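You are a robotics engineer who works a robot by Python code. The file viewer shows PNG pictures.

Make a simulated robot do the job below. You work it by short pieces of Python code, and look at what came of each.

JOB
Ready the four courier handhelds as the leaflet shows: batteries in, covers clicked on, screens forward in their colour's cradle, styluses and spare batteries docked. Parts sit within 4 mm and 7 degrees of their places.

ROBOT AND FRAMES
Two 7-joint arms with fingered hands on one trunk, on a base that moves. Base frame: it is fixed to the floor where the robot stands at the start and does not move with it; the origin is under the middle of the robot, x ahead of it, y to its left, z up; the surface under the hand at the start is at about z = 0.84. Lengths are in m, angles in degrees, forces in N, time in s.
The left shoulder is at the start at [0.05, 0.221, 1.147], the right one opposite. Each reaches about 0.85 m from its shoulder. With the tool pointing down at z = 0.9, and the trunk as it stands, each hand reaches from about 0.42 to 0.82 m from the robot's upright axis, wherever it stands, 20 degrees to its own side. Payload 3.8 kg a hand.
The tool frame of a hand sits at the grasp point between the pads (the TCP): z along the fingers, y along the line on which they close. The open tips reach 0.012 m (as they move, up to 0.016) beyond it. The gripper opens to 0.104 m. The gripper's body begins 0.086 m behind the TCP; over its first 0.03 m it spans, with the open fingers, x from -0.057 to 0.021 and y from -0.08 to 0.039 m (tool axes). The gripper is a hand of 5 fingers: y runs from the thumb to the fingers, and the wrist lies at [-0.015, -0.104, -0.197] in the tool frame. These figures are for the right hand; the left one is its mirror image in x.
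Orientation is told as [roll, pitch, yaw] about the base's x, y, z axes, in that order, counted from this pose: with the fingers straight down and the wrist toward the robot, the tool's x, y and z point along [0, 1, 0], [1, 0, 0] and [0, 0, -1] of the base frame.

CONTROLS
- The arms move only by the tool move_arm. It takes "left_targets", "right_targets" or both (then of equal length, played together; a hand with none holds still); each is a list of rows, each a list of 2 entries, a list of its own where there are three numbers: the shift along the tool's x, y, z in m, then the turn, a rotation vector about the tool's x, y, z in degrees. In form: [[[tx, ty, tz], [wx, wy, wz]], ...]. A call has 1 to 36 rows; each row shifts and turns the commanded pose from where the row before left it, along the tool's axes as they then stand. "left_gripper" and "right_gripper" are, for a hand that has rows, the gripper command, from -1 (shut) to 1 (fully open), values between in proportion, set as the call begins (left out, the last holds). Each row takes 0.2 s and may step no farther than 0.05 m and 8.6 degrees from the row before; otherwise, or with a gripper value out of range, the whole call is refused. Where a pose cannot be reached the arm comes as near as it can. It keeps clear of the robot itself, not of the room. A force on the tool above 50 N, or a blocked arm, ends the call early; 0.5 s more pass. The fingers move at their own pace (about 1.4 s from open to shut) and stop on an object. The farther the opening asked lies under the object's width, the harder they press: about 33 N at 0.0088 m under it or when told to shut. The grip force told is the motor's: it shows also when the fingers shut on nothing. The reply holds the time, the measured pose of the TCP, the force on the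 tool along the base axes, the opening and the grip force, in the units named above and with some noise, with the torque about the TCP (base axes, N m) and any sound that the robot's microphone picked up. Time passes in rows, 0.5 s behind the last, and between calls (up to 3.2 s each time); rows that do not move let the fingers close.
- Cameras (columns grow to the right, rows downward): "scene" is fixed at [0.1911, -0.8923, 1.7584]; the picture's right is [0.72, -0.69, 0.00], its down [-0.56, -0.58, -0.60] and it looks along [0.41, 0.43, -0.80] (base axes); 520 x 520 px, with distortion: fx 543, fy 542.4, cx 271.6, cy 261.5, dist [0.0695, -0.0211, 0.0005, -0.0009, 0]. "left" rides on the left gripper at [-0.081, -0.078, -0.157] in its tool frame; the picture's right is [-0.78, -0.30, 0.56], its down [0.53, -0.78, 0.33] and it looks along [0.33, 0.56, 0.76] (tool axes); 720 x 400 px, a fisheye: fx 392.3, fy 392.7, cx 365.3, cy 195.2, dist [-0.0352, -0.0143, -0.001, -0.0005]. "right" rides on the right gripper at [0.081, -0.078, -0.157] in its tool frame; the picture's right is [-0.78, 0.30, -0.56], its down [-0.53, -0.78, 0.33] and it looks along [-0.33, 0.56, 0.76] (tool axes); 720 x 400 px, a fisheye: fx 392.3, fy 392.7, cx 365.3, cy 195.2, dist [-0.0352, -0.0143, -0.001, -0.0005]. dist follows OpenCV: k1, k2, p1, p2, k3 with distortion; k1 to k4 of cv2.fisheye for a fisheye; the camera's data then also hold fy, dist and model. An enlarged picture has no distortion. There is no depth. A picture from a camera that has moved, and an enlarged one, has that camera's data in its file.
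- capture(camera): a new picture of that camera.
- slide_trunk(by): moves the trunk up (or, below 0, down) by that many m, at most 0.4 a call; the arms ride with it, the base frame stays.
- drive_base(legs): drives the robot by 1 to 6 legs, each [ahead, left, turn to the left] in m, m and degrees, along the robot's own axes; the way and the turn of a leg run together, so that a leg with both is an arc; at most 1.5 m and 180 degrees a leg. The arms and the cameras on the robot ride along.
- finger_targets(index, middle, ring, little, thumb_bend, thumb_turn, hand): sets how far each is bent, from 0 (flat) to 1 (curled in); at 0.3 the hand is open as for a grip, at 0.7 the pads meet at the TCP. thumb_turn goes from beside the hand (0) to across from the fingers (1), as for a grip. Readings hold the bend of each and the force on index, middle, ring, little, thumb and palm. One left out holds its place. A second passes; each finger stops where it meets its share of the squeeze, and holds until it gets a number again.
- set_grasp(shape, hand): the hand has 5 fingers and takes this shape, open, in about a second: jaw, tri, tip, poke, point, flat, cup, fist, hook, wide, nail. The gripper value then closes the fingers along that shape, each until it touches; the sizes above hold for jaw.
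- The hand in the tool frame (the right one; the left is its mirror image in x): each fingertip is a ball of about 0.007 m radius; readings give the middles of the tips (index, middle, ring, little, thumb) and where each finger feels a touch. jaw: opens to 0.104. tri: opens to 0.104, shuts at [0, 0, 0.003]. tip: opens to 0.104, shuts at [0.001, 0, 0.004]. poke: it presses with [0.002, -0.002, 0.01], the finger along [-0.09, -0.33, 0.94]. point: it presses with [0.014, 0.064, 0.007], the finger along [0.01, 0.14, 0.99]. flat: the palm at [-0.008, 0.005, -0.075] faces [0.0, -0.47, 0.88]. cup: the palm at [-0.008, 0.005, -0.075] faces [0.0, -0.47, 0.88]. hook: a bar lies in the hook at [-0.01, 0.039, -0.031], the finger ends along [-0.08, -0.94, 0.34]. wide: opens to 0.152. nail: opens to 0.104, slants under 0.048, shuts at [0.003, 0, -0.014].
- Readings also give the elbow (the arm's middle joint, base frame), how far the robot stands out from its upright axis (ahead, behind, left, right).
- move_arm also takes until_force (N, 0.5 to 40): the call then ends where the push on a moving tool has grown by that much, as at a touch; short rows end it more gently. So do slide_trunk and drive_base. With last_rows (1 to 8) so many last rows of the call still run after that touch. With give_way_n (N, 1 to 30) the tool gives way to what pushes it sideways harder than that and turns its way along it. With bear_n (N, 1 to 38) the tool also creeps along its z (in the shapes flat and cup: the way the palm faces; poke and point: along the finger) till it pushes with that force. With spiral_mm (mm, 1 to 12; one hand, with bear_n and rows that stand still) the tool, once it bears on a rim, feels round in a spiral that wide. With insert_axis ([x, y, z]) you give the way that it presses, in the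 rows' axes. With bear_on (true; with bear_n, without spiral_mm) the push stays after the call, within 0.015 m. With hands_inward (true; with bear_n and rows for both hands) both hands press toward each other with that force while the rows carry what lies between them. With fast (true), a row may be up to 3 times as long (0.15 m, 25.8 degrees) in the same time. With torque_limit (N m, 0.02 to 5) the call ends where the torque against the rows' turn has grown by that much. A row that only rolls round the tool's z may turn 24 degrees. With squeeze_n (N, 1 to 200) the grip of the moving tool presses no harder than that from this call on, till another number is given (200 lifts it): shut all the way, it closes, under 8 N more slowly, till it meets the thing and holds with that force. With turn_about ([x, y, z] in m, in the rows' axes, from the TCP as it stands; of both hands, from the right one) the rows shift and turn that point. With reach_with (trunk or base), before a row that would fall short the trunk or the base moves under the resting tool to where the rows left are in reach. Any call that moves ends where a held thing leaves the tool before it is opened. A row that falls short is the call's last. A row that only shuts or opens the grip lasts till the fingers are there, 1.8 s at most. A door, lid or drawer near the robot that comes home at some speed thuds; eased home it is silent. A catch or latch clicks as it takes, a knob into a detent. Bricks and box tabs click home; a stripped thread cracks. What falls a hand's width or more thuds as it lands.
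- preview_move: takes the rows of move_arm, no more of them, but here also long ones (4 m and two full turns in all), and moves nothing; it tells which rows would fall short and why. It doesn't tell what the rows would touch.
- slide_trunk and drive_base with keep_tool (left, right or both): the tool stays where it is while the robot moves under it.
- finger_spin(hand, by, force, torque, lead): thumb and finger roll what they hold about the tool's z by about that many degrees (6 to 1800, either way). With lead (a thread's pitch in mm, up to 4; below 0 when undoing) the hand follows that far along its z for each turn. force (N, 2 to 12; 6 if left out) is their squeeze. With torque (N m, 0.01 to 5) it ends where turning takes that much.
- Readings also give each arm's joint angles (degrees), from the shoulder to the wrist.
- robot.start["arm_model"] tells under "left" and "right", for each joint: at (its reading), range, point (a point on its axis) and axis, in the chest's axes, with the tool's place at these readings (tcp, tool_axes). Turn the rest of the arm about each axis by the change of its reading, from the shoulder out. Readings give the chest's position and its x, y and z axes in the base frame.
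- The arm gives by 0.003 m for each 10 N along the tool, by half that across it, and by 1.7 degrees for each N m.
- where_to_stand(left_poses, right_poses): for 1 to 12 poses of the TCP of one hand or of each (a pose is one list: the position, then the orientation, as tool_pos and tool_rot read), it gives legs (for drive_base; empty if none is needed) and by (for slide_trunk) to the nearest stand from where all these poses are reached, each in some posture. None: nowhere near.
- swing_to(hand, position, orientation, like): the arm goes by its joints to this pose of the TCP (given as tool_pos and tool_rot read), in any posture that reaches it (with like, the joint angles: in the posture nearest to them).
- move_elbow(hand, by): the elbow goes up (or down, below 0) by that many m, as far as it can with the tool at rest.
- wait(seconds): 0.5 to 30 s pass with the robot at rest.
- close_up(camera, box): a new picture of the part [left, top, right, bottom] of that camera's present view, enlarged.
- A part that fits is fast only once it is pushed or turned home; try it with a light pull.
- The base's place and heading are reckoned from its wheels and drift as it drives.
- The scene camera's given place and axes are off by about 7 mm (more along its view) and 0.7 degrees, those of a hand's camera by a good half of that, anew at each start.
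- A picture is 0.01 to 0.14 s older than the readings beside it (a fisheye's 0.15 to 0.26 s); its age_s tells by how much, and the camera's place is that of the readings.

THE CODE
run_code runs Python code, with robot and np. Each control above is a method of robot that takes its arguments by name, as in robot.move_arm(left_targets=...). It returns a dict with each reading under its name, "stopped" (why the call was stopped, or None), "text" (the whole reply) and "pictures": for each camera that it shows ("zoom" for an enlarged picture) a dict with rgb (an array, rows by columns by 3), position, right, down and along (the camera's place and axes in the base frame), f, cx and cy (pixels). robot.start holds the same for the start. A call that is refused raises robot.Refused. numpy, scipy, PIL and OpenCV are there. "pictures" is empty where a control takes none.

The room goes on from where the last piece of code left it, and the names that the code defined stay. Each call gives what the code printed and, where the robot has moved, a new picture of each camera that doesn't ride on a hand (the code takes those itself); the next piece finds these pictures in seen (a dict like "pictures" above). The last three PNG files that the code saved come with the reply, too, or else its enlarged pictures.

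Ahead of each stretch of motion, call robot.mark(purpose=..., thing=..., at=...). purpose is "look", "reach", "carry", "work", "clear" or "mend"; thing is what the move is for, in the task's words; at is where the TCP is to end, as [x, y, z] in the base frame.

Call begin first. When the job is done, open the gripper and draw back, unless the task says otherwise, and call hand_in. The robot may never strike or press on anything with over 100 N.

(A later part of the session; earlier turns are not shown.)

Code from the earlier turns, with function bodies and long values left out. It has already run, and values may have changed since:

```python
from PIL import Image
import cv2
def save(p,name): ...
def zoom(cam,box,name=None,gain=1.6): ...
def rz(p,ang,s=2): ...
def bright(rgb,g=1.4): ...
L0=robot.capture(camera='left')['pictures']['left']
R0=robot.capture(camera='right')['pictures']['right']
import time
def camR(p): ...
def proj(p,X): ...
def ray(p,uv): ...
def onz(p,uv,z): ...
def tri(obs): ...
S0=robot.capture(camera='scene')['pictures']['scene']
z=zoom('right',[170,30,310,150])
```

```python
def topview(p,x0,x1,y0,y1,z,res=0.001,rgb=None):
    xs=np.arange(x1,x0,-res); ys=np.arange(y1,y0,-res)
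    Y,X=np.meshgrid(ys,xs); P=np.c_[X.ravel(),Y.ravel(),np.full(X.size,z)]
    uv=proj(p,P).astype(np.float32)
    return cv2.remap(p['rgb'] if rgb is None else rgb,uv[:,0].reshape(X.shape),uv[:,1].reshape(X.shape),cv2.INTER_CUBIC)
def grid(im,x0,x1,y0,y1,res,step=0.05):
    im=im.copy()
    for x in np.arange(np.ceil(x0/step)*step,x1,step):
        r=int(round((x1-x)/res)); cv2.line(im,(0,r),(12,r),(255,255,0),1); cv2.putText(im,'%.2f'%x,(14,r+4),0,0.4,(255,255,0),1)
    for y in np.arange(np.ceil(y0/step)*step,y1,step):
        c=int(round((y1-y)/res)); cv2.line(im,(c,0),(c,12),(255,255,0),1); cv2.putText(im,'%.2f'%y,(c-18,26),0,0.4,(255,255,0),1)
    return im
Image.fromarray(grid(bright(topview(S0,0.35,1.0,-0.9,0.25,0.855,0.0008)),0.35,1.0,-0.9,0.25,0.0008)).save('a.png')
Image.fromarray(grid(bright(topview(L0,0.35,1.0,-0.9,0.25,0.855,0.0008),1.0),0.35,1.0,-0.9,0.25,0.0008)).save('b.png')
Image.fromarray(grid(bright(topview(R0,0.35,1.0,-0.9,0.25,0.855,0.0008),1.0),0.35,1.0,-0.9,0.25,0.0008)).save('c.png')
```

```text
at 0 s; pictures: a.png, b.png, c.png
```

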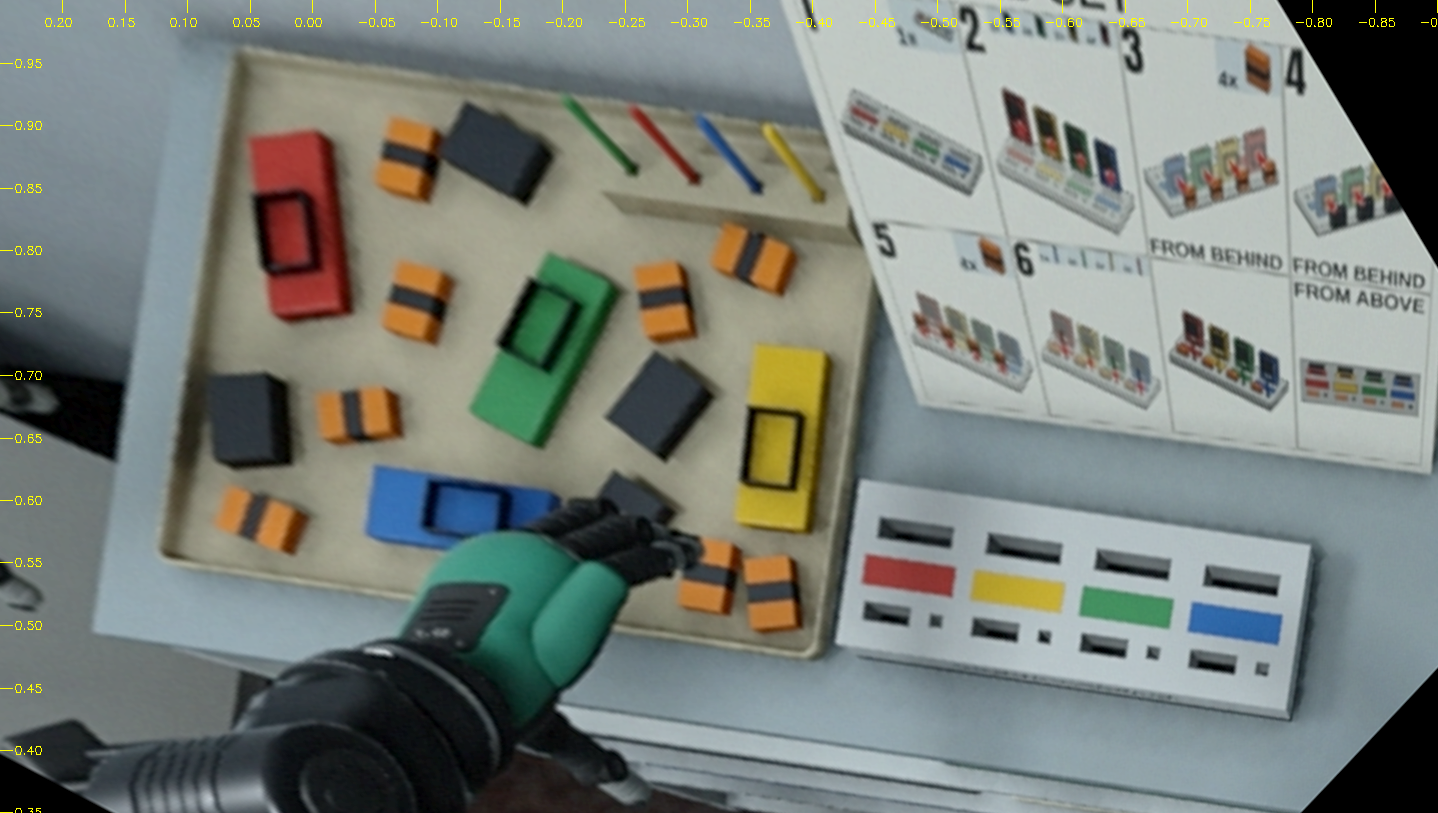

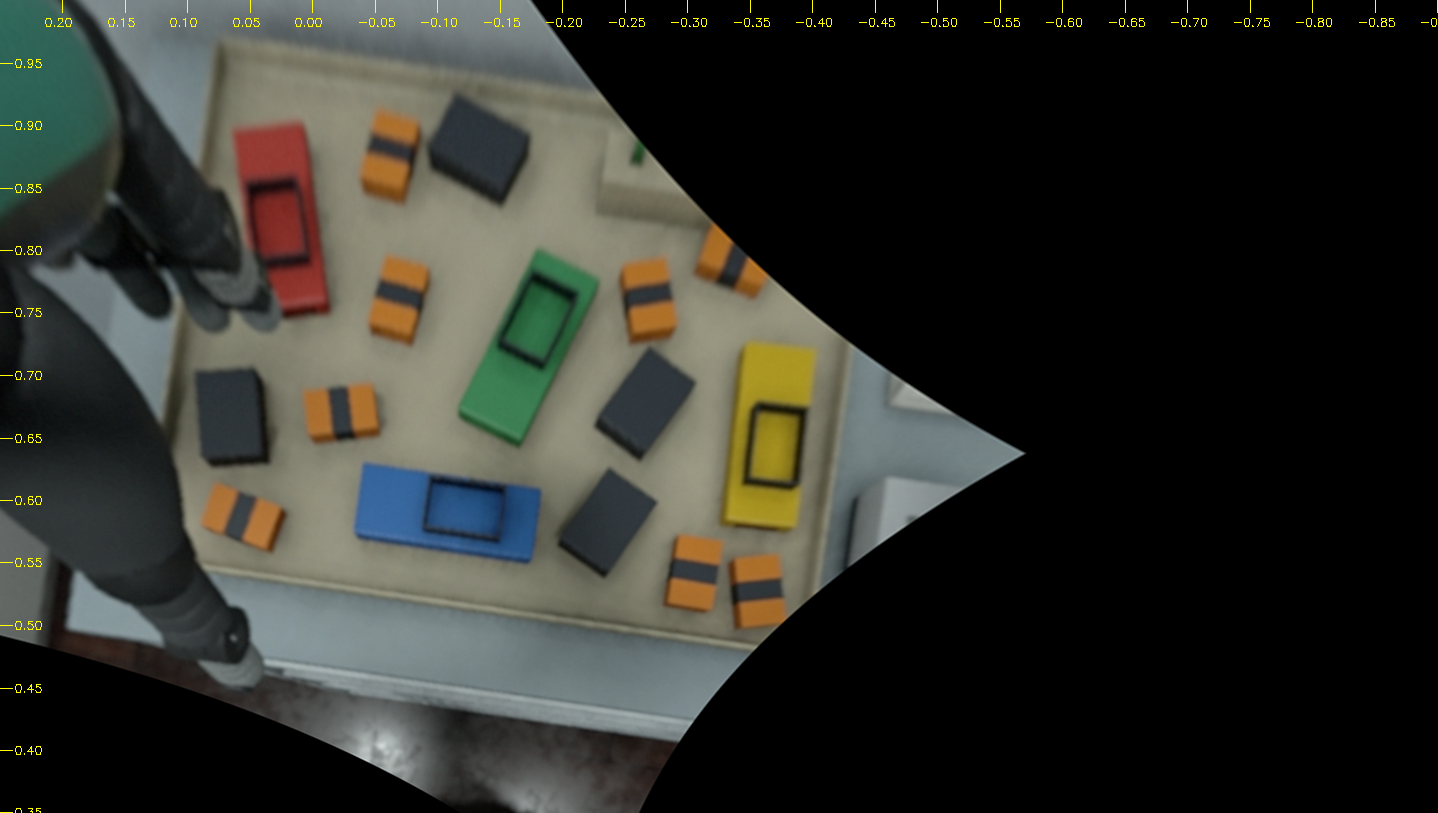

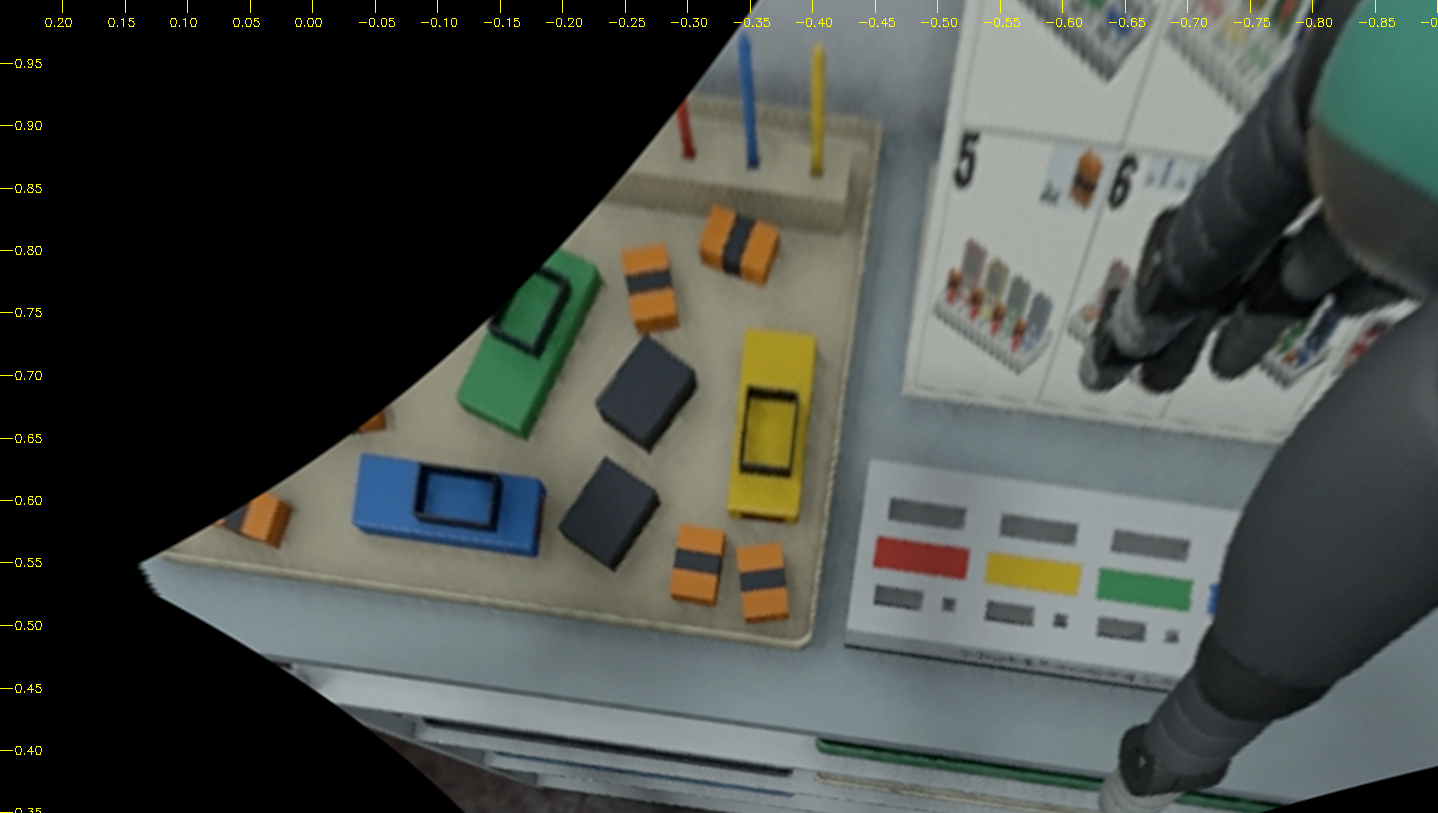

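```python
def zs(cam,c,half,name=None,g=1.4,size=1040):
    p=robot.close_up(camera=cam,box=[int(c[0]-half),int(c[1]-half),int(c[0]+half),int(c[1]+half)])['pictures']['zoom']; p['cam']=cam
    if name: Image.fromarray(bright(p['rgb'],g)).resize((size,size),Image.BICUBIC).save(name)
    return p
za=zs('scene',[262,325],50,'a.png'); zb=zs('scene',[345,425],55,'b.png'); zc=zs('scene',[305,190],50,'c.png')
```

```text
at 0 s; pictures: a.png, b.png, c.png
```

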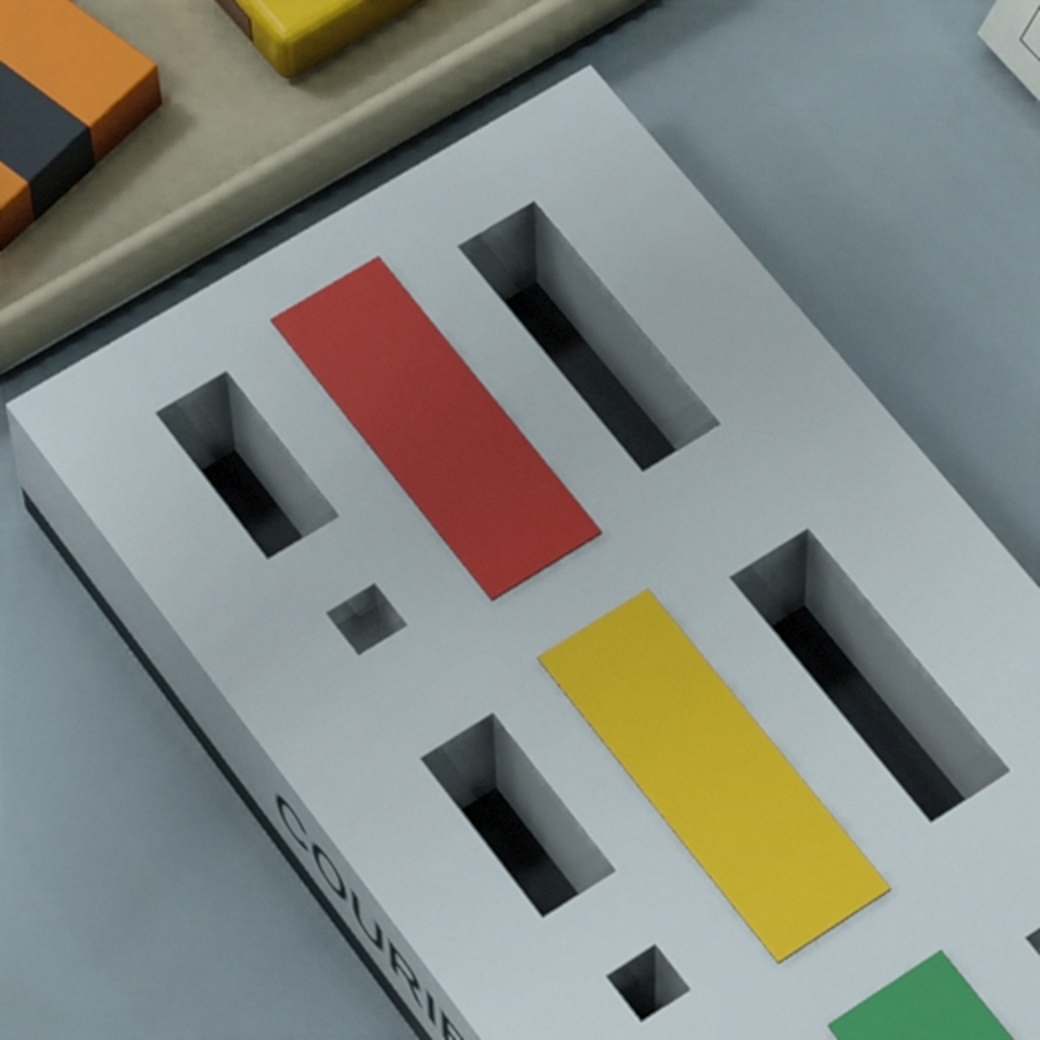

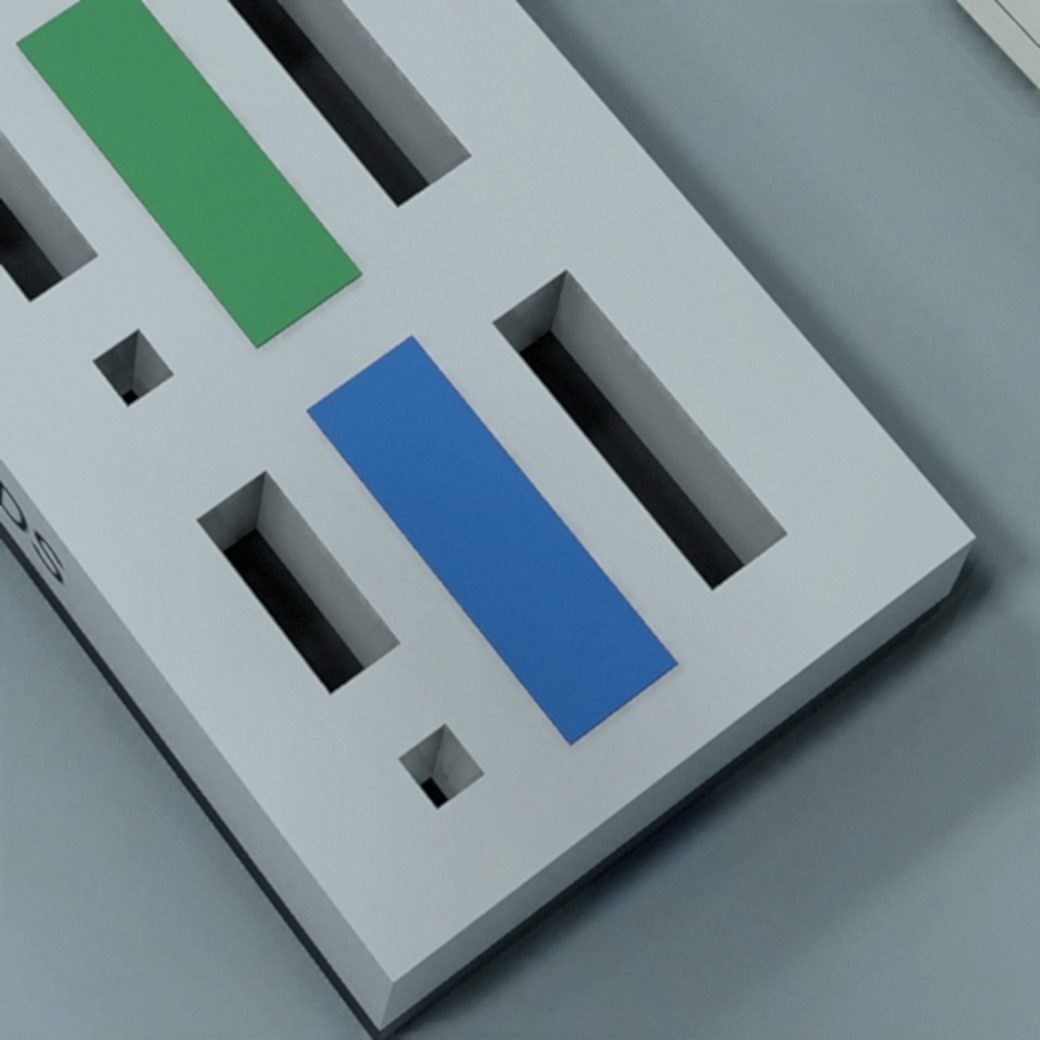

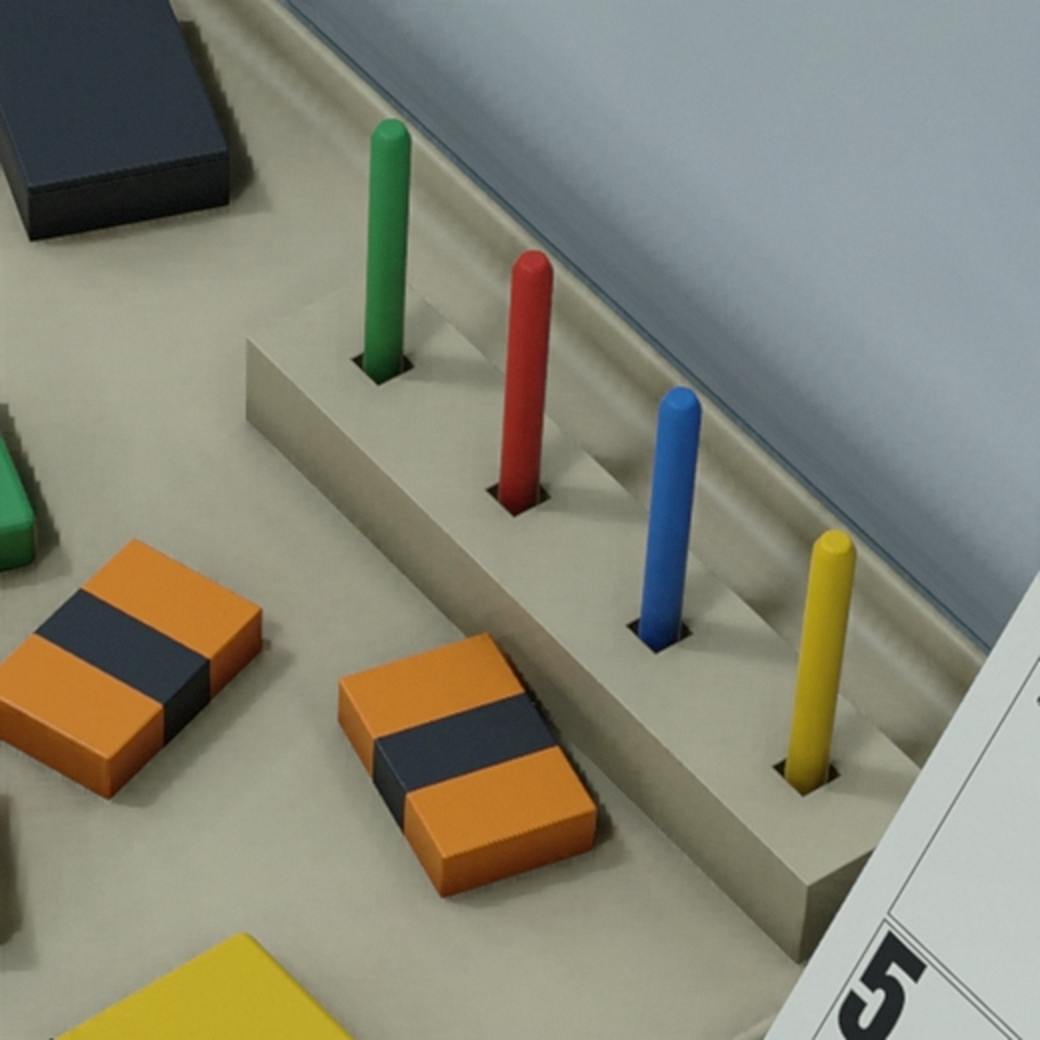

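```python
def P2(l): return (np.array(l,float)+0.5)/2-0.5
def vheight(p,top,bot,zb):
    b=onz(p,P2([bot]),zb)[0]; d=ray(p,P2([top]))[0]
    t=np.dot((b-p['position'])[:2],d[:2])/np.dot(d[:2],d[:2]); return (p['position']+t*d)[2]-zb
print('dock H',vheight(zb,[393,981],[378,1040],0.84),vheight(zb,[975,537],[945,612],0.84),vheight(za,[7,403],[26,510],0.84))
print('slot depth',vheight(za,[535,201],[537,283],0.848))
zt=0.875
for nm,p,pts in [('hs',za,[[458,246],[535,201],[720,424],[644,470]]),('bs',za,[[156,413],[228,372],[338,516],[268,558]]),('ss',za,[[327,616],[375,584],[407,622],[359,654]]),('hs2',za,[[730,577],[808,529],[1010,770],[932,822]]),('hs4',zb,[[492,322],[567,270],[788,534],[713,590]]),('dock',za,[[7,403],[590,66]]),('dock',zb,[[393,981],[975,537]]),('patch',za,[[271,319],[380,257],[602,532],[493,599]])]:
    X=onz(p,P2(pts),zt); print(nm,X.mean(0),np.linalg.norm(X-np.roll(X,-1,0),axis=1)); 
    if nm=='dock': print(X)
print('bat H',vheight(zc,[443,856],[443,896],0.843), 'cov H',vheight(zc,[28,190],[31,240],0.843),'rack',vheight(zc,[247,337],[246,417],0.843))
X=onz(zc,P2([[339,680],[488,632],[596,808],[443,856]]),0.857); print(X.mean(0),np.linalg.norm(X-np.roll(X,-1,0),axis=1))
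X=onz(zc,P2([[382,364],[518,494],[659,630],[806,772]]),0.871); print(X)
print([vheight(zc,t,b,0.871) for t,b in zip([[391,128],[533,260],[680,397],[834,541]],[[382,364],[518,494],[659,630],[806,772]])])
zy=zs('scene',[260,265],45)
print('hh H',vheight(zy,[283,675],[285,720],0.843),'frame H',vheight(zy,[381,531],[383,570],0.857))
X=onz(zy,P2([[247,389],[521,231],[655,372],[381,531]]),0.867); print(X.mean(0),np.linalg.norm(X-np.roll(X,-1,0),axis=1))
X=onz(zy,P2([[261,392],[519,241],[641,369],[383,521]]),0.867); print(X.mean(0),np.linalg.norm(X-np.roll(X,-1,0),axis=1))
X=onz(zy,P2([[100,478],[737,109],[921,297],[283,680]]),0.857); print(X.mean(0),np.linalg.norm(X-np.roll(X,-1,0),axis=1))
```

```text
dock H 0.03471874209455039 0.03625994486804185 0.0385146894789099
slot depth 0.02846308541883924
hs [ 0.5658 -0.4923  0.875 ] [0.0173 0.059  0.0168 0.0589]
bs [ 0.5023 -0.4698  0.875 ] [0.0154 0.0367 0.0149 0.0369]
ss [ 0.4967 -0.5082  0.875 ] [0.0105 0.0096 0.0105 0.0096]
hs2 [ 0.5532 -0.5771  0.875 ] [0.0171 0.0589 0.0171 0.0592]
hs4 [ 0.5283 -0.7471  0.875 ] [0.0173 0.0593 0.0172 0.0595]
dock [ 0.5431 -0.4397  0.875 ] [0.1293 0.1293]
[[ 0.4792 -0.43    0.875 ]
 [ 0.607  -0.4494  0.875 ]]
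dock [ 0.4914 -0.791   0.875 ] [0.1299 0.1299]
[[ 0.4272 -0.7813  0.875 ]
 [ 0.5556 -0.8007  0.875 ]]
patch [ 0.5324 -0.487   0.875 ] [0.0239 0.0714 0.0236 0.0717]
bat H 0.012914920591473478 cov H 0.01557096785350287 rack 0.024937953489575615
[ 0.7947 -0.3519  0.857 ] [0.0354 0.0547 0.0353 0.054 ]
[[ 0.8519 -0.2687  0.871 ]
 [ 0.8451 -0.3174  0.871 ]
 [ 0.838  -0.3662  0.871 ]
 [ 0.8308 -0.4151  0.871 ]]
[np.float64(0.06905897061547106), np.float64(0.06886285720403018), np.float64(0.06901163732430593), np.float64(0.06897001892208954)]
hh H 0.013888848866371095 frame H 0.01171677151696826
[ 0.6381 -0.3726  0.867 ] [0.0607 0.0407 0.0598 0.0401]
[ 0.6381 -0.3727  0.867 ] [0.0574 0.0369 0.0566 0.0365]
[ 0.6506 -0.376   0.857 ] [0.1435 0.0559 0.1423 0.0558]
at 0 s; pictures: 020_zoom.png
```

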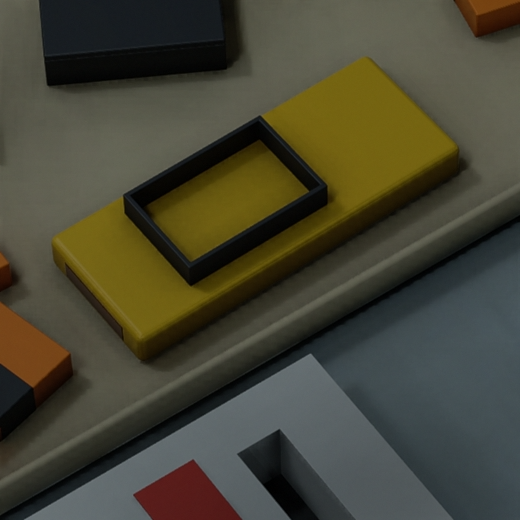

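```python
src = r'''
import numpy as np, cv2
from scipy.spatial.transform import Rotation as Rot
from scipy.optimize import least_squares
from scipy.ndimage import map_coordinates, gaussian_filter
from PIL import Image
def TT(R=None,t=None):
    T=np.eye(4)
    if R is not None: T[:3,:3]=R
    if t is not None: T[:3,3]=t
    return T
def rv(v): return Rot.from_rotvec(v).as_matrix()
def Rz(d): return rv([0,0,np.radians(d)])
def Ry(d): return rv([0,np.radians(d),0])
def Rx(d): return rv([np.radians(d),0,0])
def ap(T,X): return np.asarray(X,float)@T[:3,:3].T+T[:3,3]
def inv(T): return TT(T[:3,:3].T,-T[:3,:3].T@T[:3,3])
def d6(v): return TT(rv(v[3:6]),v[:3])
E=np.eye(3)
def box_edges(lo,hi,r=0,skip=()):
    lo=np.array(lo,float)+r; hi=np.array(hi,float)-r; out=[]
    for a in range(3):
        b,c=(a+1)%3,(a+2)%3
        for sb in (-1,1):
            for sc in (-1,1):
                p=lo.copy(); p[b]=hi[b] if sb>0 else lo[b]; p[c]=hi[c] if sc>0 else lo[c]; q=p.copy(); q[a]=hi[a]
                out.append((p,q,sb*E[b],sc*E[c],r,0))
    return out
def rect(cx,cy,lx,ly,z,n=E[2]):
    c=[np.array([cx+sx*lx/2,cy+sy*ly/2,z]) for sx,sy in((-1,-1),(1,-1),(1,1),(-1,1))]
    return [(c[i],c[(i+1)%4],n,n,0,1) for i in range(4)]
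def model(kind,D):
    # returns edges (p,q,n1,n2,r,type) and occluding boxes; type 0 silhouette only, 1 marking
    if kind=='bat':
        L,W,H,B=D['bL'],D['bW'],D['bH'],D['bB']; lo,hi=[-L/2,-W/2,0],[L/2,W/2,H]
        e=box_edges(lo,hi,0.0005)
        for s in(-1,1):
            x=s*B/2
            e+=[(np.array([x,-W/2,H]),np.array([x,W/2,H]),E[2],E[2],0,1),(np.array([x,-W/2,0]),np.array([x,W/2,0]),-E[2],-E[2],0,1)]
            for t in(-1,1): e+=[(np.array([x,t*W/2,0]),np.array([x,t*W/2,H]),t*E[1],t*E[1],0,1)]
        return e,[(lo,hi)]
    if kind=='cov':
        L,W,H=D['cL'],D['cW'],D['cH']; lo,hi=[-L/2,-W/2,0],[L/2,W/2,H]
        return box_edges(lo,hi,0.0002),[(lo,hi)]
    if kind in('hh','hhb','hhc'):
        L,W,H=D['hL'],D['hW'],D['hH']; lo,hi=[-L/2,-W/2,0],[L/2,W/2,H]
        e=box_edges(lo,hi,D['hr']); bx=[(lo,hi)]
        x,l,w,h,t=D['fx'],D['fL'],D['fW'],D['fH'],D['ft']
        if kind=='hhc':
            l,w=D['cL'],D['cW']; lo,hi=[x-l/2,-w/2,H+D['cz']],[x+l/2,w/2,H+D['cz']+D['cH']]
            return e+box_edges(lo,hi,0.0002),bx+[(lo,hi)]
        e+=box_edges([x-l/2,-w/2,H],[x+l/2,w/2,H+h])
        if kind=='hhb': return e,bx+[([x-l/2,-w/2,H],[x+l/2,w/2,H+h])]
        ns=[-E[1],E[0],E[1],-E[0]]
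        for (p,q,_,_,_,_),n in zip(rect(x,0,l-2*t,w-2*t,H+h),ns): e.append((p,q,E[2],-n,0,0))
        for (p,q,_,_,_,_),n in zip(rect(x,0,l-2*t,w-2*t,H),ns): e.append((p,q,-n,-n,0,1))
        bx+=[([x-l/2,-w/2,H],[x+l/2,-w/2+t,H+h]),([x-l/2,w/2-t,H],[x+l/2,w/2,H+h]),([x-l/2,-w/2,H],[x-l/2+t,w/2,H+h]),([x+l/2-t,-w/2,H],[x+l/2,w/2,H+h])]
        return e,bx
    if kind=='dock':   # origin top centre, x to the back, y to the left
        e=rect(0,0,D['dW'],D['dL'],0)
        for i in range(4):
            y=(1.5-i)*D['dp']
            e+=rect(D['hsx'],y+D['hsy'],D['hsW'],D['hsL'],0)+rect(D['bsx'],y+D['bsy'],D['bsW'],D['bsL'],0)+rect(D['ssx'],y+D['ssy'],D['ssW'],D['ssW'],0)+rect(D['px'],y+D['py'],D['pW'],D['pL'],0.0003)
        return e,[([-D['dW']/2,-D['dL']/2,-0.035],[D['dW']/2,D['dL']/2,0])]
    if kind=='sty':  # origin top end, z up
        r=D['sr']; p=np.array([0,0,-D['sL']+0.004]); q=np.array([0,0,-0.004])
        return [(p,q,E[0],E[0],r,2),(p,q,E[0],E[0],-r,2)],[([-r*.8,-r*.8,-D['sL']],[r*.8,r*.8,0])]
    if kind=='rack':  # origin top centre
        e=[]
        for i in range(4): e+=rect(0,(1.5-i)*D['rp'],D['rs'],D['rs'],0)
        lo,hi=[-D['rW']/2,-D['rL']/2,-D['rH']],[D['rW']/2,D['rL']/2,0]
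        e+=[rect(0,0,D['rW'],D['rL'],0)[3]]
        return e,[(lo,hi)]
def camT0(p):
    R=np.array([p['right'],p['down'],p['along']],float).T; u,_,v=np.linalg.svd(R); return TT(u@v,p['position'])
def projc(p,c):
    fx=p['f']; fy=p.get('fy',fx); m=p.get('model')
    x=c[:,0]/c[:,2]; y=c[:,1]/c[:,2]
    if m=='fisheye':
        k=p['dist']; r=np.hypot(c[:,0],c[:,1])+1e-12; th=np.arctan2(r,c[:,2]); td=th*(1+k[0]*th**2+k[1]*th**4+k[2]*th**6+k[3]*th**8)
        x=c[:,0]/r*td; y=c[:,1]/r*td
    elif m=='radial':
        k1,k2,p1,p2,k3=p['dist']; r2=x*x+y*y; s=1+k1*r2+k2*r2**2+k3*r2**3
        x,y=x*s+2*p1*x*y+p2*(r2+2*x*x), y*s+p1*(r2+2*y*y)+2*p2*x*y
    return np.c_[fx*x+p['cx']+PIXOFF,fy*y+p['cy']+PIXOFF]
PIXOFF=-0.5
def occluded(C,X,boxes):
    occ=np.zeros(len(X),bool)
    for Ti,lo,hi in boxes:
        o=ap(Ti,C); d=ap(Ti,X)-o; L=np.linalg.norm(d,axis=1); d=d/L[:,None]; d[np.abs(d)<1e-9]=1e-9
        t0=(np.array(lo)+2e-4-o)/d; t1=(np.array(hi)-2e-4-o)/d
        tn=np.minimum(t0,t1).max(1); tf=np.maximum(t0,t1).min(1)
        occ|=(tn<tf)&(tn<L-0.0006)&(tf>0)
    return occ
def earr(kind,D):
    e,b=model(kind,D)
    return dict(p=np.array([x[0] for x in e]),q=np.array([x[1] for x in e]),n1=np.array([x[2] for x in e]),n2=np.array([x[3] for x in e]),r=np.array([x[4] for x in e],float),ty=np.array([x[5] for x in e]),bx=b)
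def pts3(ea,T,C,ei,t,sg):
    P=ap(T,ea['p'][ei]*(1-t)[:,None]+ea['q'][ei]*t[:,None]); d=(ea['q'][ei]-ea['p'][ei])@T[:3,:3].T
    n=np.cross(d,P-C); n/=np.linalg.norm(n,axis=1)[:,None]+1e-12
    return P+n*(sg*ea['r'][ei])[:,None],d/np.linalg.norm(d,axis=1)[:,None],n
def samples(p,Tc,ea,T,boxes,step=7):
    C=Tc[:3,3]; Ci=inv(Tc); Cl=ap(inv(T),C); mid=(ea['p']+ea['q'])/2; v=Cl-mid; v/=np.linalg.norm(v,axis=1)[:,None]
    a=(ea['n1']*v).sum(1); b=(ea['n2']*v).sum(1)
    vis=np.where(ea['ty']==0,(a*b<0),np.where(ea['ty']==1,a>0.12,True))
    c0=ap(Ci@T,ea['p']); c1=ap(Ci@T,ea['q']); vis&=(c0[:,2]>0.02)&(c1[:,2]>0.02)
    if not vis.any(): return None
    L=np.linalg.norm(projc(p,c0)-projc(p,c1),axis=1); ei=[];t=[]
    for i in np.where(vis)[0]:
        if L[i]<9: continue
        n=int(min(60,max(1,(L[i]-8)//step))); m=4.5/L[i]; ei+=[i]*n; t+=list(m+(1-2*m)*(np.arange(n)+.5)/n)
    if not ei: return None
    ei=np.array(ei); t=np.array(t)
    P,d,n=pts3(ea,T,C,ei,t,np.zeros(len(t)))
    sg=np.where(ea['ty'][ei]==2,1,np.sign(((ea['n1'][ei]+ea['n2'][ei])@T[:3,:3].T*n).sum(1)))
    P,d,n=pts3(ea,T,C,ei,t,sg)
    Pv=P+n*(sg*np.sign(ea['r'][ei])*np.abs(ea['r'][ei])*0.45)[:,None]
    uv=projc(p,ap(Ci,P)); tg=projc(p,ap(Ci,P+d*1e-4))-uv; tg/=np.linalg.norm(tg,axis=1)[:,None]+1e-12
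    h,w=p['rgb'].shape[:2]
    ok=(uv[:,0]>6)&(uv[:,0]<w-7)&(uv[:,1]>6)&(uv[:,1]<h-7)&~occluded(C,Pv,boxes)
    if 'mask' in p:
        ii=np.clip(uv.round().astype(int),0,[w-1,h-1]); ok&=~p['mask'][ii[:,1],ii[:,0]]
    if not ok.any(): return None
    return dict(ei=ei[ok],t=t[ok],sg=sg[ok],uv=uv[ok],tg=tg[ok],dep=np.linalg.norm(P-C,axis=1)[ok])
def search(p,s,wmm,thr=2.5):
    if 'g' not in p:
        im=p['rgb'].astype(np.float32); im*=90/max(30,np.median(im)); p['g']=cv2.GaussianBlur(im,(0,0),0.7)
    nrm=np.c_[-s['tg'][:,1],s['tg'][:,0]]; w=max(2.5,wmm*1e-3*p['f']/np.median(s['dep']))
    o=np.arange(-np.ceil(w)-1,np.ceil(w)+1.01,0.5); prof=0
    for k in(-2,-1,0,1,2):
        Q=(s['uv'][:,None]+nrm[:,None]*o[None,:,None]+s['tg'][:,None]*k).astype(np.float32)
        prof=prof+cv2.remap(p['g'],Q[...,0],Q[...,1],cv2.INTER_LINEAR,borderMode=cv2.BORDER_REPLICATE)/5
    g=np.linalg.norm(prof[:,2:]-prof[:,:-2],axis=2); o=o[1:-1]
    pk=np.zeros_like(g,bool); pk[:,1:-1]=(g[:,1:-1]>=g[:,2:])&(g[:,1:-1]>g[:,:-2])
    sc=np.where(pk,g*np.exp(-0.5*(o/(w*0.9))**2),0); j=np.clip(sc.argmax(1),1,len(o)-2); i=np.arange(len(j))
    a,b,c=g[i,j-1],g[i,j],g[i,j+1]; off=o[j]+0.5*np.clip(0.5*(a-c)/(a-2*b+c-1e-9),-1,1)
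    ok=(sc.max(1)>0)&(b>thr)
    r={k:v[ok] for k,v in s.items()}; r['n']=nrm[ok]; r['m']=(s['uv']+nrm*off[:,None])[ok]; r['w']=np.clip(b[ok]/12,0.25,1); r['off']=off[ok]
    return r
'''
open('/workdir/fitlib.py','w').write(src); exec(src)
D=dict(bL=.054,bW=.0345,bH=.0125,bB=.018,cL=.066,cW=.046,cH=.0155,cz=0.0,hL=.144,hW=.056,hH=.014,hr=.002,fx=.013,fL=.0605,fW=.0405,fH=.012,ft=.0018,
 dW=.1296,dL=.355,dp=.0858,hsx=.030,hsy=0,hsW=.0171,hsL=.059,bsx=-.036,bsy=.013,bsW=.015,bsL=.0368,ssx=-.036,ssy=-.026,ssW=.010,px=-.0035,py=0,pW=.0238,pL=.0715,sr=.004,sL=.094,rp=.0493,rs=.010,rW=.04,rL=.2,rH=.025)
ZT=0.843
O={}
def add(n,kind,x,y,yaw,z=ZT): O[n]=dict(kind=kind,T=TT(Rz(yaw),[x,y,z]))
add('red','hh',.826,.022,186.5); add('green','hh',.722,-.180,-25); add('blue','hh',.592,-.112,-97); add('yellow','hh',.653,-.371,174)
for n,(x,y,a) in dict(b1=(.876,-.068,-10),b2=(.761,-.076,-11),b3=(.671,-.029,94),b4=(.586,.048,72),b5=(.762,-.275,8),b6=(.796,-.346,70),b7=(.543,-.310,-7),b8=(.529,-.362,4)).items(): add(n,'bat',x,y,a)
for n,(x,y,a) in dict(c1=(.882,-.138,62),c2=(.667,.059,3),c3=(.678,-.271,-37),c4=(.583,-.240,-35)).items(): add(n,'cov',x,y,a)
add('dock','dock',.517,-.613,-8.5,.875); add('rack','rack',.843,-.338,-8.2,.869)
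# pictures: one enlargement per part and camera
def zoom_at(cam,X,half,base):
    c=proj(base,X)[0]; h,w=base['rgb'].shape[:2]
    c=np.clip(c,[half,half],[w-half,h-half]); return zs(cam,c,half)
PIC0=[]
for c in [(200,125),(130,160),(255,145),(190,170),(160,200),(230,190),(240,230),(285,210),(260,255),(210,275),(305,185),(250,320),(290,360),(325,400),(350,435)]: PIC0.append(zs('scene',c,44))
for c in [(360,130),(410,70),(490,100),(570,70),(640,70),(660,140),(580,150),(500,210),(410,190),(370,250)]: PIC0.append(zs('left',c,60))
for c in [(100,60),(180,60),(250,60),(310,60),(160,90),(240,110),(190,150),(280,190),(330,240),(370,280)]: PIC0.append(zs('right',c,60))
print(len(PIC0))
Image.fromarray(bright(PIC0[17]['rgb'],1.1)).save('a.png')
```

```text
35
at 0 s; pictures: a.png
```

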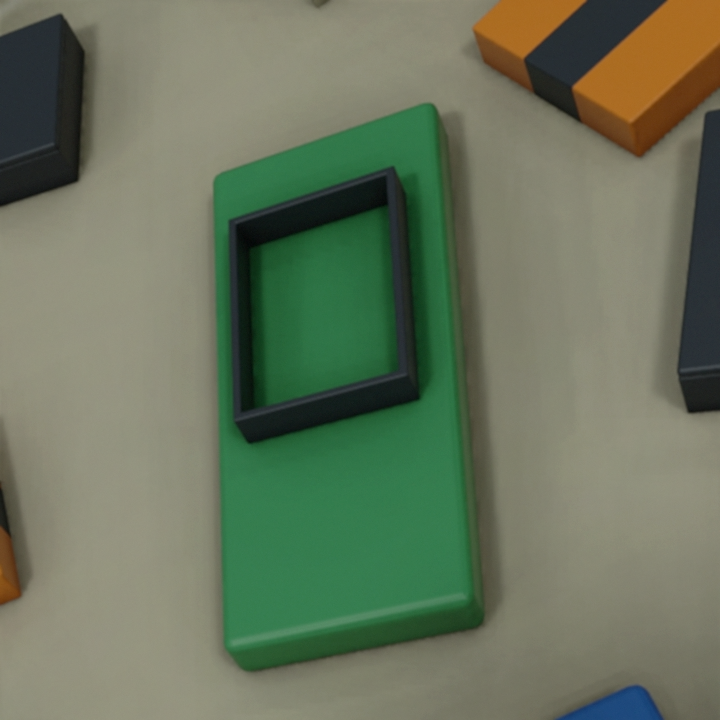

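```python
src2 = r'''
from scipy.sparse import lil_matrix
def standT(s): v=STAND[s]; return TT(rv([0,0,v[2]]),[v[0],v[1],0])
def camT(p):
    T=camT0(p)@d6(CAM[p['cam']])
    if p['cam']!='scene':
        T=standT(p['stand'])@T
        if p['shot'] in SHOT: T=T@d6(SHOT[p['shot']])
    return T
def objT(n,p=None):
    o=O[n]
    if o.get('parent') in('left','right'):
        h=o['parent']
        if p['cam']==h: return camT(p)@inv(d6(CAM[h]))@inv(MOUNT[h])@o['T']
        return standT(p['stand'])@p['tool'][h]@o['T']
    if o.get('parent'): return objT(o['parent'],p)@o['T']
    T=o['T'].copy()
    if o.get('mode','flat')=='flat': T[2,3]=D['zt']
    return T
def kindof(n,p): return p.get('kinds',{}).get(n,O[n]['kind'])
def measure(pics,wmm,names=None,step=7):
    M=[]; EA={}
    for p in pics:
        Tc=camT(p); boxes=[]; Ts={}
        for n in p['objs']:
            k=kindof(n,p)
            if k not in EA: EA[k]=earr(k,D)
            Ts[n]=objT(n,p); boxes+=[(inv(Ts[n]),lo,hi) for lo,hi in EA[k]['bx']]
        for n in p['objs']:
            if names is not None and n not in names: continue
            if n in p.get('skip',()): continue
            s=samples(p,Tc,EA[kindof(n,p)],Ts[n],boxes,step)
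            if s is None: continue
            s=search(p,s,wmm)
            if len(s['t'])>=3: s['pic']=p; s['obj']=n; M.append(s)
    return M
def resid(s,EA,Tc=None):
    p=s['pic']; Tc=camT(p) if Tc is None else Tc
    P,_,_=pts3(EA[kindof(s['obj'],p)],objT(s['obj'],p),Tc[:3,3],s['ei'],s['t'],s['sg'])
    return ((projc(p,ap(inv(Tc),P))-s['m'])*s['n']).sum(1)
CAMSIG=dict(scene=np.r_[.007,.007,.012,[np.radians(.7)]*3],left=np.r_[.004,.004,.006,[np.radians(.4)]*3],right=np.r_[.004,.004,.006,[np.radians(.4)]*3])
SHOTSIG=np.r_[[.0003]*3,[np.radians(.06)]*3]
def anc(n):
    out=[n]
    while O[out[-1]].get('parent') in O: out.append(O[out[-1]]['parent'])
    return out
def fit(pics,objs=(),cams=(),dims=(),stands=(),shots=(),wins=(3,2,1.2),names=None,step=7,verbose=True,sig=1.5,shotsig=None,extra=None):
    shotsig=SHOTSIG if shotsig is None else shotsig
    for sh in shots: SHOT.setdefault(sh,np.zeros(6))
    par=[]
    for n in objs:
        m=O[n].get('mode','flat')
        par+=[('o',n,i) for i in dict(flat=(0,1,5),flatz=(0,1,2,5),free=range(6),xy=(0,1),rod=(0,1,3,4),xyz=(0,1,2))[m]]
    par+=[('c',c,i) for c in cams for i in range(6)]+[('d',d,0) for d in dims]+[('s',s,i) for s in stands for i in range(3)]+[('h',s,i) for s in shots for i in range(6)]
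    def bump(q,h):
        k,n,i=q
        if k=='o':
            T=O[n]['T'].copy()
            if i<3: T[i,3]+=h
            else: T[:3,:3]=rv(E[i-3]*h)@T[:3,:3]
            O[n]['T']=T
        elif k=='c': CAM[n][i]+=h
        elif k=='d': D[n]+=h
        elif k=='s': STAND[n][i]+=h
        else: SHOT[n][i]+=h
    def dep(q,s):
        k,n,i=q; p=s['pic']
        return (k=='o' and n in anc(s['obj'])) or (k=='c' and p['cam']==n) or k=='d' or (k=='s' and p['stand']==n) or (k=='h' and p['shot']==n and p['cam']!='scene')
    for wmm in wins:
        M=measure(pics,wmm,names,step)
        if not M: print('no edges'); return None
        kinds={kindof(s['obj'],s['pic']) for s in M}; EA={k:earr(k,D) for k in kinds}
        r0=[resid(s,EA) for s in M]; idx=np.r_[0,np.cumsum([len(r) for r in r0])]; r=np.concatenate(r0); J=np.zeros((len(r),len(par)))
        for j,q in enumerate(par):
            h=1e-6; bump(q,h); EB={k:earr(k,D) for k in kinds} if q[0]=='d' else EA
            for a,s in enumerate(M):
                if dep(q,s): J[idx[a]:idx[a+1],j]=(resid(s,EB)-r0[a])/h
            bump(q,-h)
        w0=np.concatenate([s['w'] for s in M]); ppm=np.concatenate([s['pic']['f']/s['dep']*1e-3 for s in M])
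        sc=np.maximum(0.5,wmm*ppm*0.25); unit=np.maximum(1,ppm/4)*sig
        pv=np.zeros(len(par)); ps=np.ones(len(par))
        for j,(k,n,i) in enumerate(par):
            if k=='c': pv[j]=CAM[n][i]; ps[j]=CAMSIG[n][i]
            elif k=='h': pv[j]=SHOT[n][i]; ps[j]=shotsig[i]
            elif k=='o': ps[j]=.004 if i<3 else .06
            elif k=='d': ps[j]=.001
            else: ps[j]=.03
        x=np.zeros(len(par))
        for it in range(8):
            e=r+J@x; W=w0/(1+(e/sc)**2)/unit**2/4
            H=J.T@(J*W[:,None])+np.diag(1/ps**2); x=-np.linalg.solve(H,J.T@(W*r)+pv/ps**2)
        for q,v in zip(par,x): bump(q,v)
    e=r+J@x; sd=np.sqrt(np.diag(np.linalg.inv(H))) if len(par) else []
    if verbose: print('n',len(e),'median px %.2f'%np.median(np.abs(e)),'mm %.2f'%np.median(np.abs(e)/ppm))
    return dict(M=M,sd=dict(zip(par,sd)),e=e,idx=idx)
def overlay(p,name=None,scale=2,g=1.3,names=None):
    im=cv2.resize(bright(p['rgb'],g),None,fx=scale,fy=scale,interpolation=cv2.INTER_CUBIC); Tc=camT(p); boxes=[]; Ts={}; EA={}
    for n in p['objs']:
        k=kindof(n,p); EA.setdefault(k,earr(k,D)); Ts[n]=objT(n,p); boxes+=[(inv(Ts[n]),lo,hi) for lo,hi in EA[k]['bx']]
    for n in p['objs']:
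        if names and n not in names: continue
        s=samples(p,Tc,EA[kindof(n,p)],Ts[n],boxes,6)
        if s is None: continue
        for u in s['uv']: cv2.circle(im,tuple(int(v) for v in np.round(((u+.5)*scale-.5)*8)),9,(255,0,255),-1,cv2.LINE_AA,3)
    if name: Image.fromarray(im).save(name)
    return im
def sheet(ims,name,cols=3,size=520):
    ims=[cv2.resize(i,(size,size),interpolation=cv2.INTER_AREA) for i in ims]
    while len(ims)%cols: ims.append(np.zeros_like(ims[0]))
    Image.fromarray(np.vstack([np.hstack(ims[i:i+cols]) for i in range(0,len(ims),cols)])).save(name)
def yawof(T): return np.degrees(np.arctan2(T[1,0],T[0,0]))
def show(names):
    for n in names:
        T=objT(n); print(n,T[:3,3],'yaw %.2f'%yawof(T))
'''
open('/workdir/fitlib2.py','w').write(src2); exec(src2)
CAM={c:np.zeros(6) for c in('scene','left','right')}; STAND={0:np.zeros(3)}; SHOT={}
D['zt']=ZT; O['dock']['mode']='flatz'; O['rack']['mode']='flatz'
for p in PIC0: p.update(stand=0,shot=p['cam']+'0',objs=list(O))
# coarse start from hand-picked correspondences in the three top views
tv=lambda c,r:np.array([1.0-r*.0008,0.25-c*.0008,0.855])
raw=dict(scene=S0,left=L0,right=R0)
corr=[dict(scene=(540,432),left=(520,431),right=(524,423)),dict(scene=(372,465),left=(363,463),right=(361,454)),dict(scene=(828,350),left=(816,349),right=(817,335)),dict(scene=(736,520),left=(725,522),right=(729,508)),dict(scene=(250,135),left=(234,128)),dict(scene=(796,556),left=(779,555),right=(782,543)),dict(scene=(680,262),left=(667,259),right=(667,244)),dict(scene=(548,253),left=(538,250))]
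for c in corr:
    X,e=tri([(raw[k],proj(raw[k],tv(*v))[0]) for k,v in c.items()]); print(X,np.round(e,4))
t0=time.time()
sp=[p for p in PIC0 if p['cam']=='scene']
for n in O:
    if n not in('dock','rack'): O[n]['T'][1,3]-=0.005
res=fit(sp,objs=list(O),wins=(6,5,4,3,2)); print(time.time()-t0); show(O)
sheet([overlay(p) for p in sp[:6]],'a.png'); sheet([overlay(p) for p in sp[6:12]],'b.png')
```

```text
[ 0.6648 -0.1672  0.8422] [0.0045 0.0017 0.0058]
[ 0.6328 -0.0404  0.8522] [0.004  0.0017 0.005 ]
[ 0.7269 -0.4062  0.851 ] [0.0048 0.0024 0.007 ]
[ 0.5885 -0.3337  0.8508] [0.0029 0.0041 0.0066]
[0.9036 0.0646 0.8455] [0.0038 0.0038]
[ 0.5623 -0.3783  0.847 ] [0.0046 0.0033 0.0075]
[ 0.7989 -0.2861  0.8511] [0.0058 0.0018 0.0072]
[ 0.8045 -0.1815  0.8478] [0.0018 0.0018]
n 5862 median px 0.80 mm 0.29
8.547523975372314
red [0.8214 0.012  0.843 ] yaw -173.04
green [ 0.7223 -0.1838  0.843 ] yaw -26.21
blue [ 0.5896 -0.1187  0.843 ] yaw -98.31
yellow [ 0.6502 -0.3751  0.843 ] yaw 173.27
b1 [ 0.8759 -0.0741  0.843 ] yaw -13.47
b2 [ 0.7604 -0.082   0.843 ] yaw -15.83
b3 [ 0.6704 -0.0337  0.843 ] yaw 96.10
b4 [0.5863 0.0449 0.843 ] yaw 70.61
b5 [ 0.7618 -0.2804  0.843 ] yaw 10.94
b6 [ 0.795  -0.3506  0.843 ] yaw 68.68
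b7 [ 0.5417 -0.3161  0.843 ] yaw -10.56
b8 [ 0.5271 -0.3679  0.843 ] yaw 5.69
c1 [ 0.8777 -0.1464  0.843 ] yaw 61.41
c2 [0.6666 0.054  0.843 ] yaw 4.15
c3 [ 0.6762 -0.2784  0.843 ] yaw -37.02
c4 [ 0.5824 -0.244   0.843 ] yaw -35.21
dock [ 0.5166 -0.6157  0.8762] yaw -8.37
rack [ 0.8412 -0.3426  0.8718] yaw -8.27
at 0 s; pictures: a.png, b.png
```

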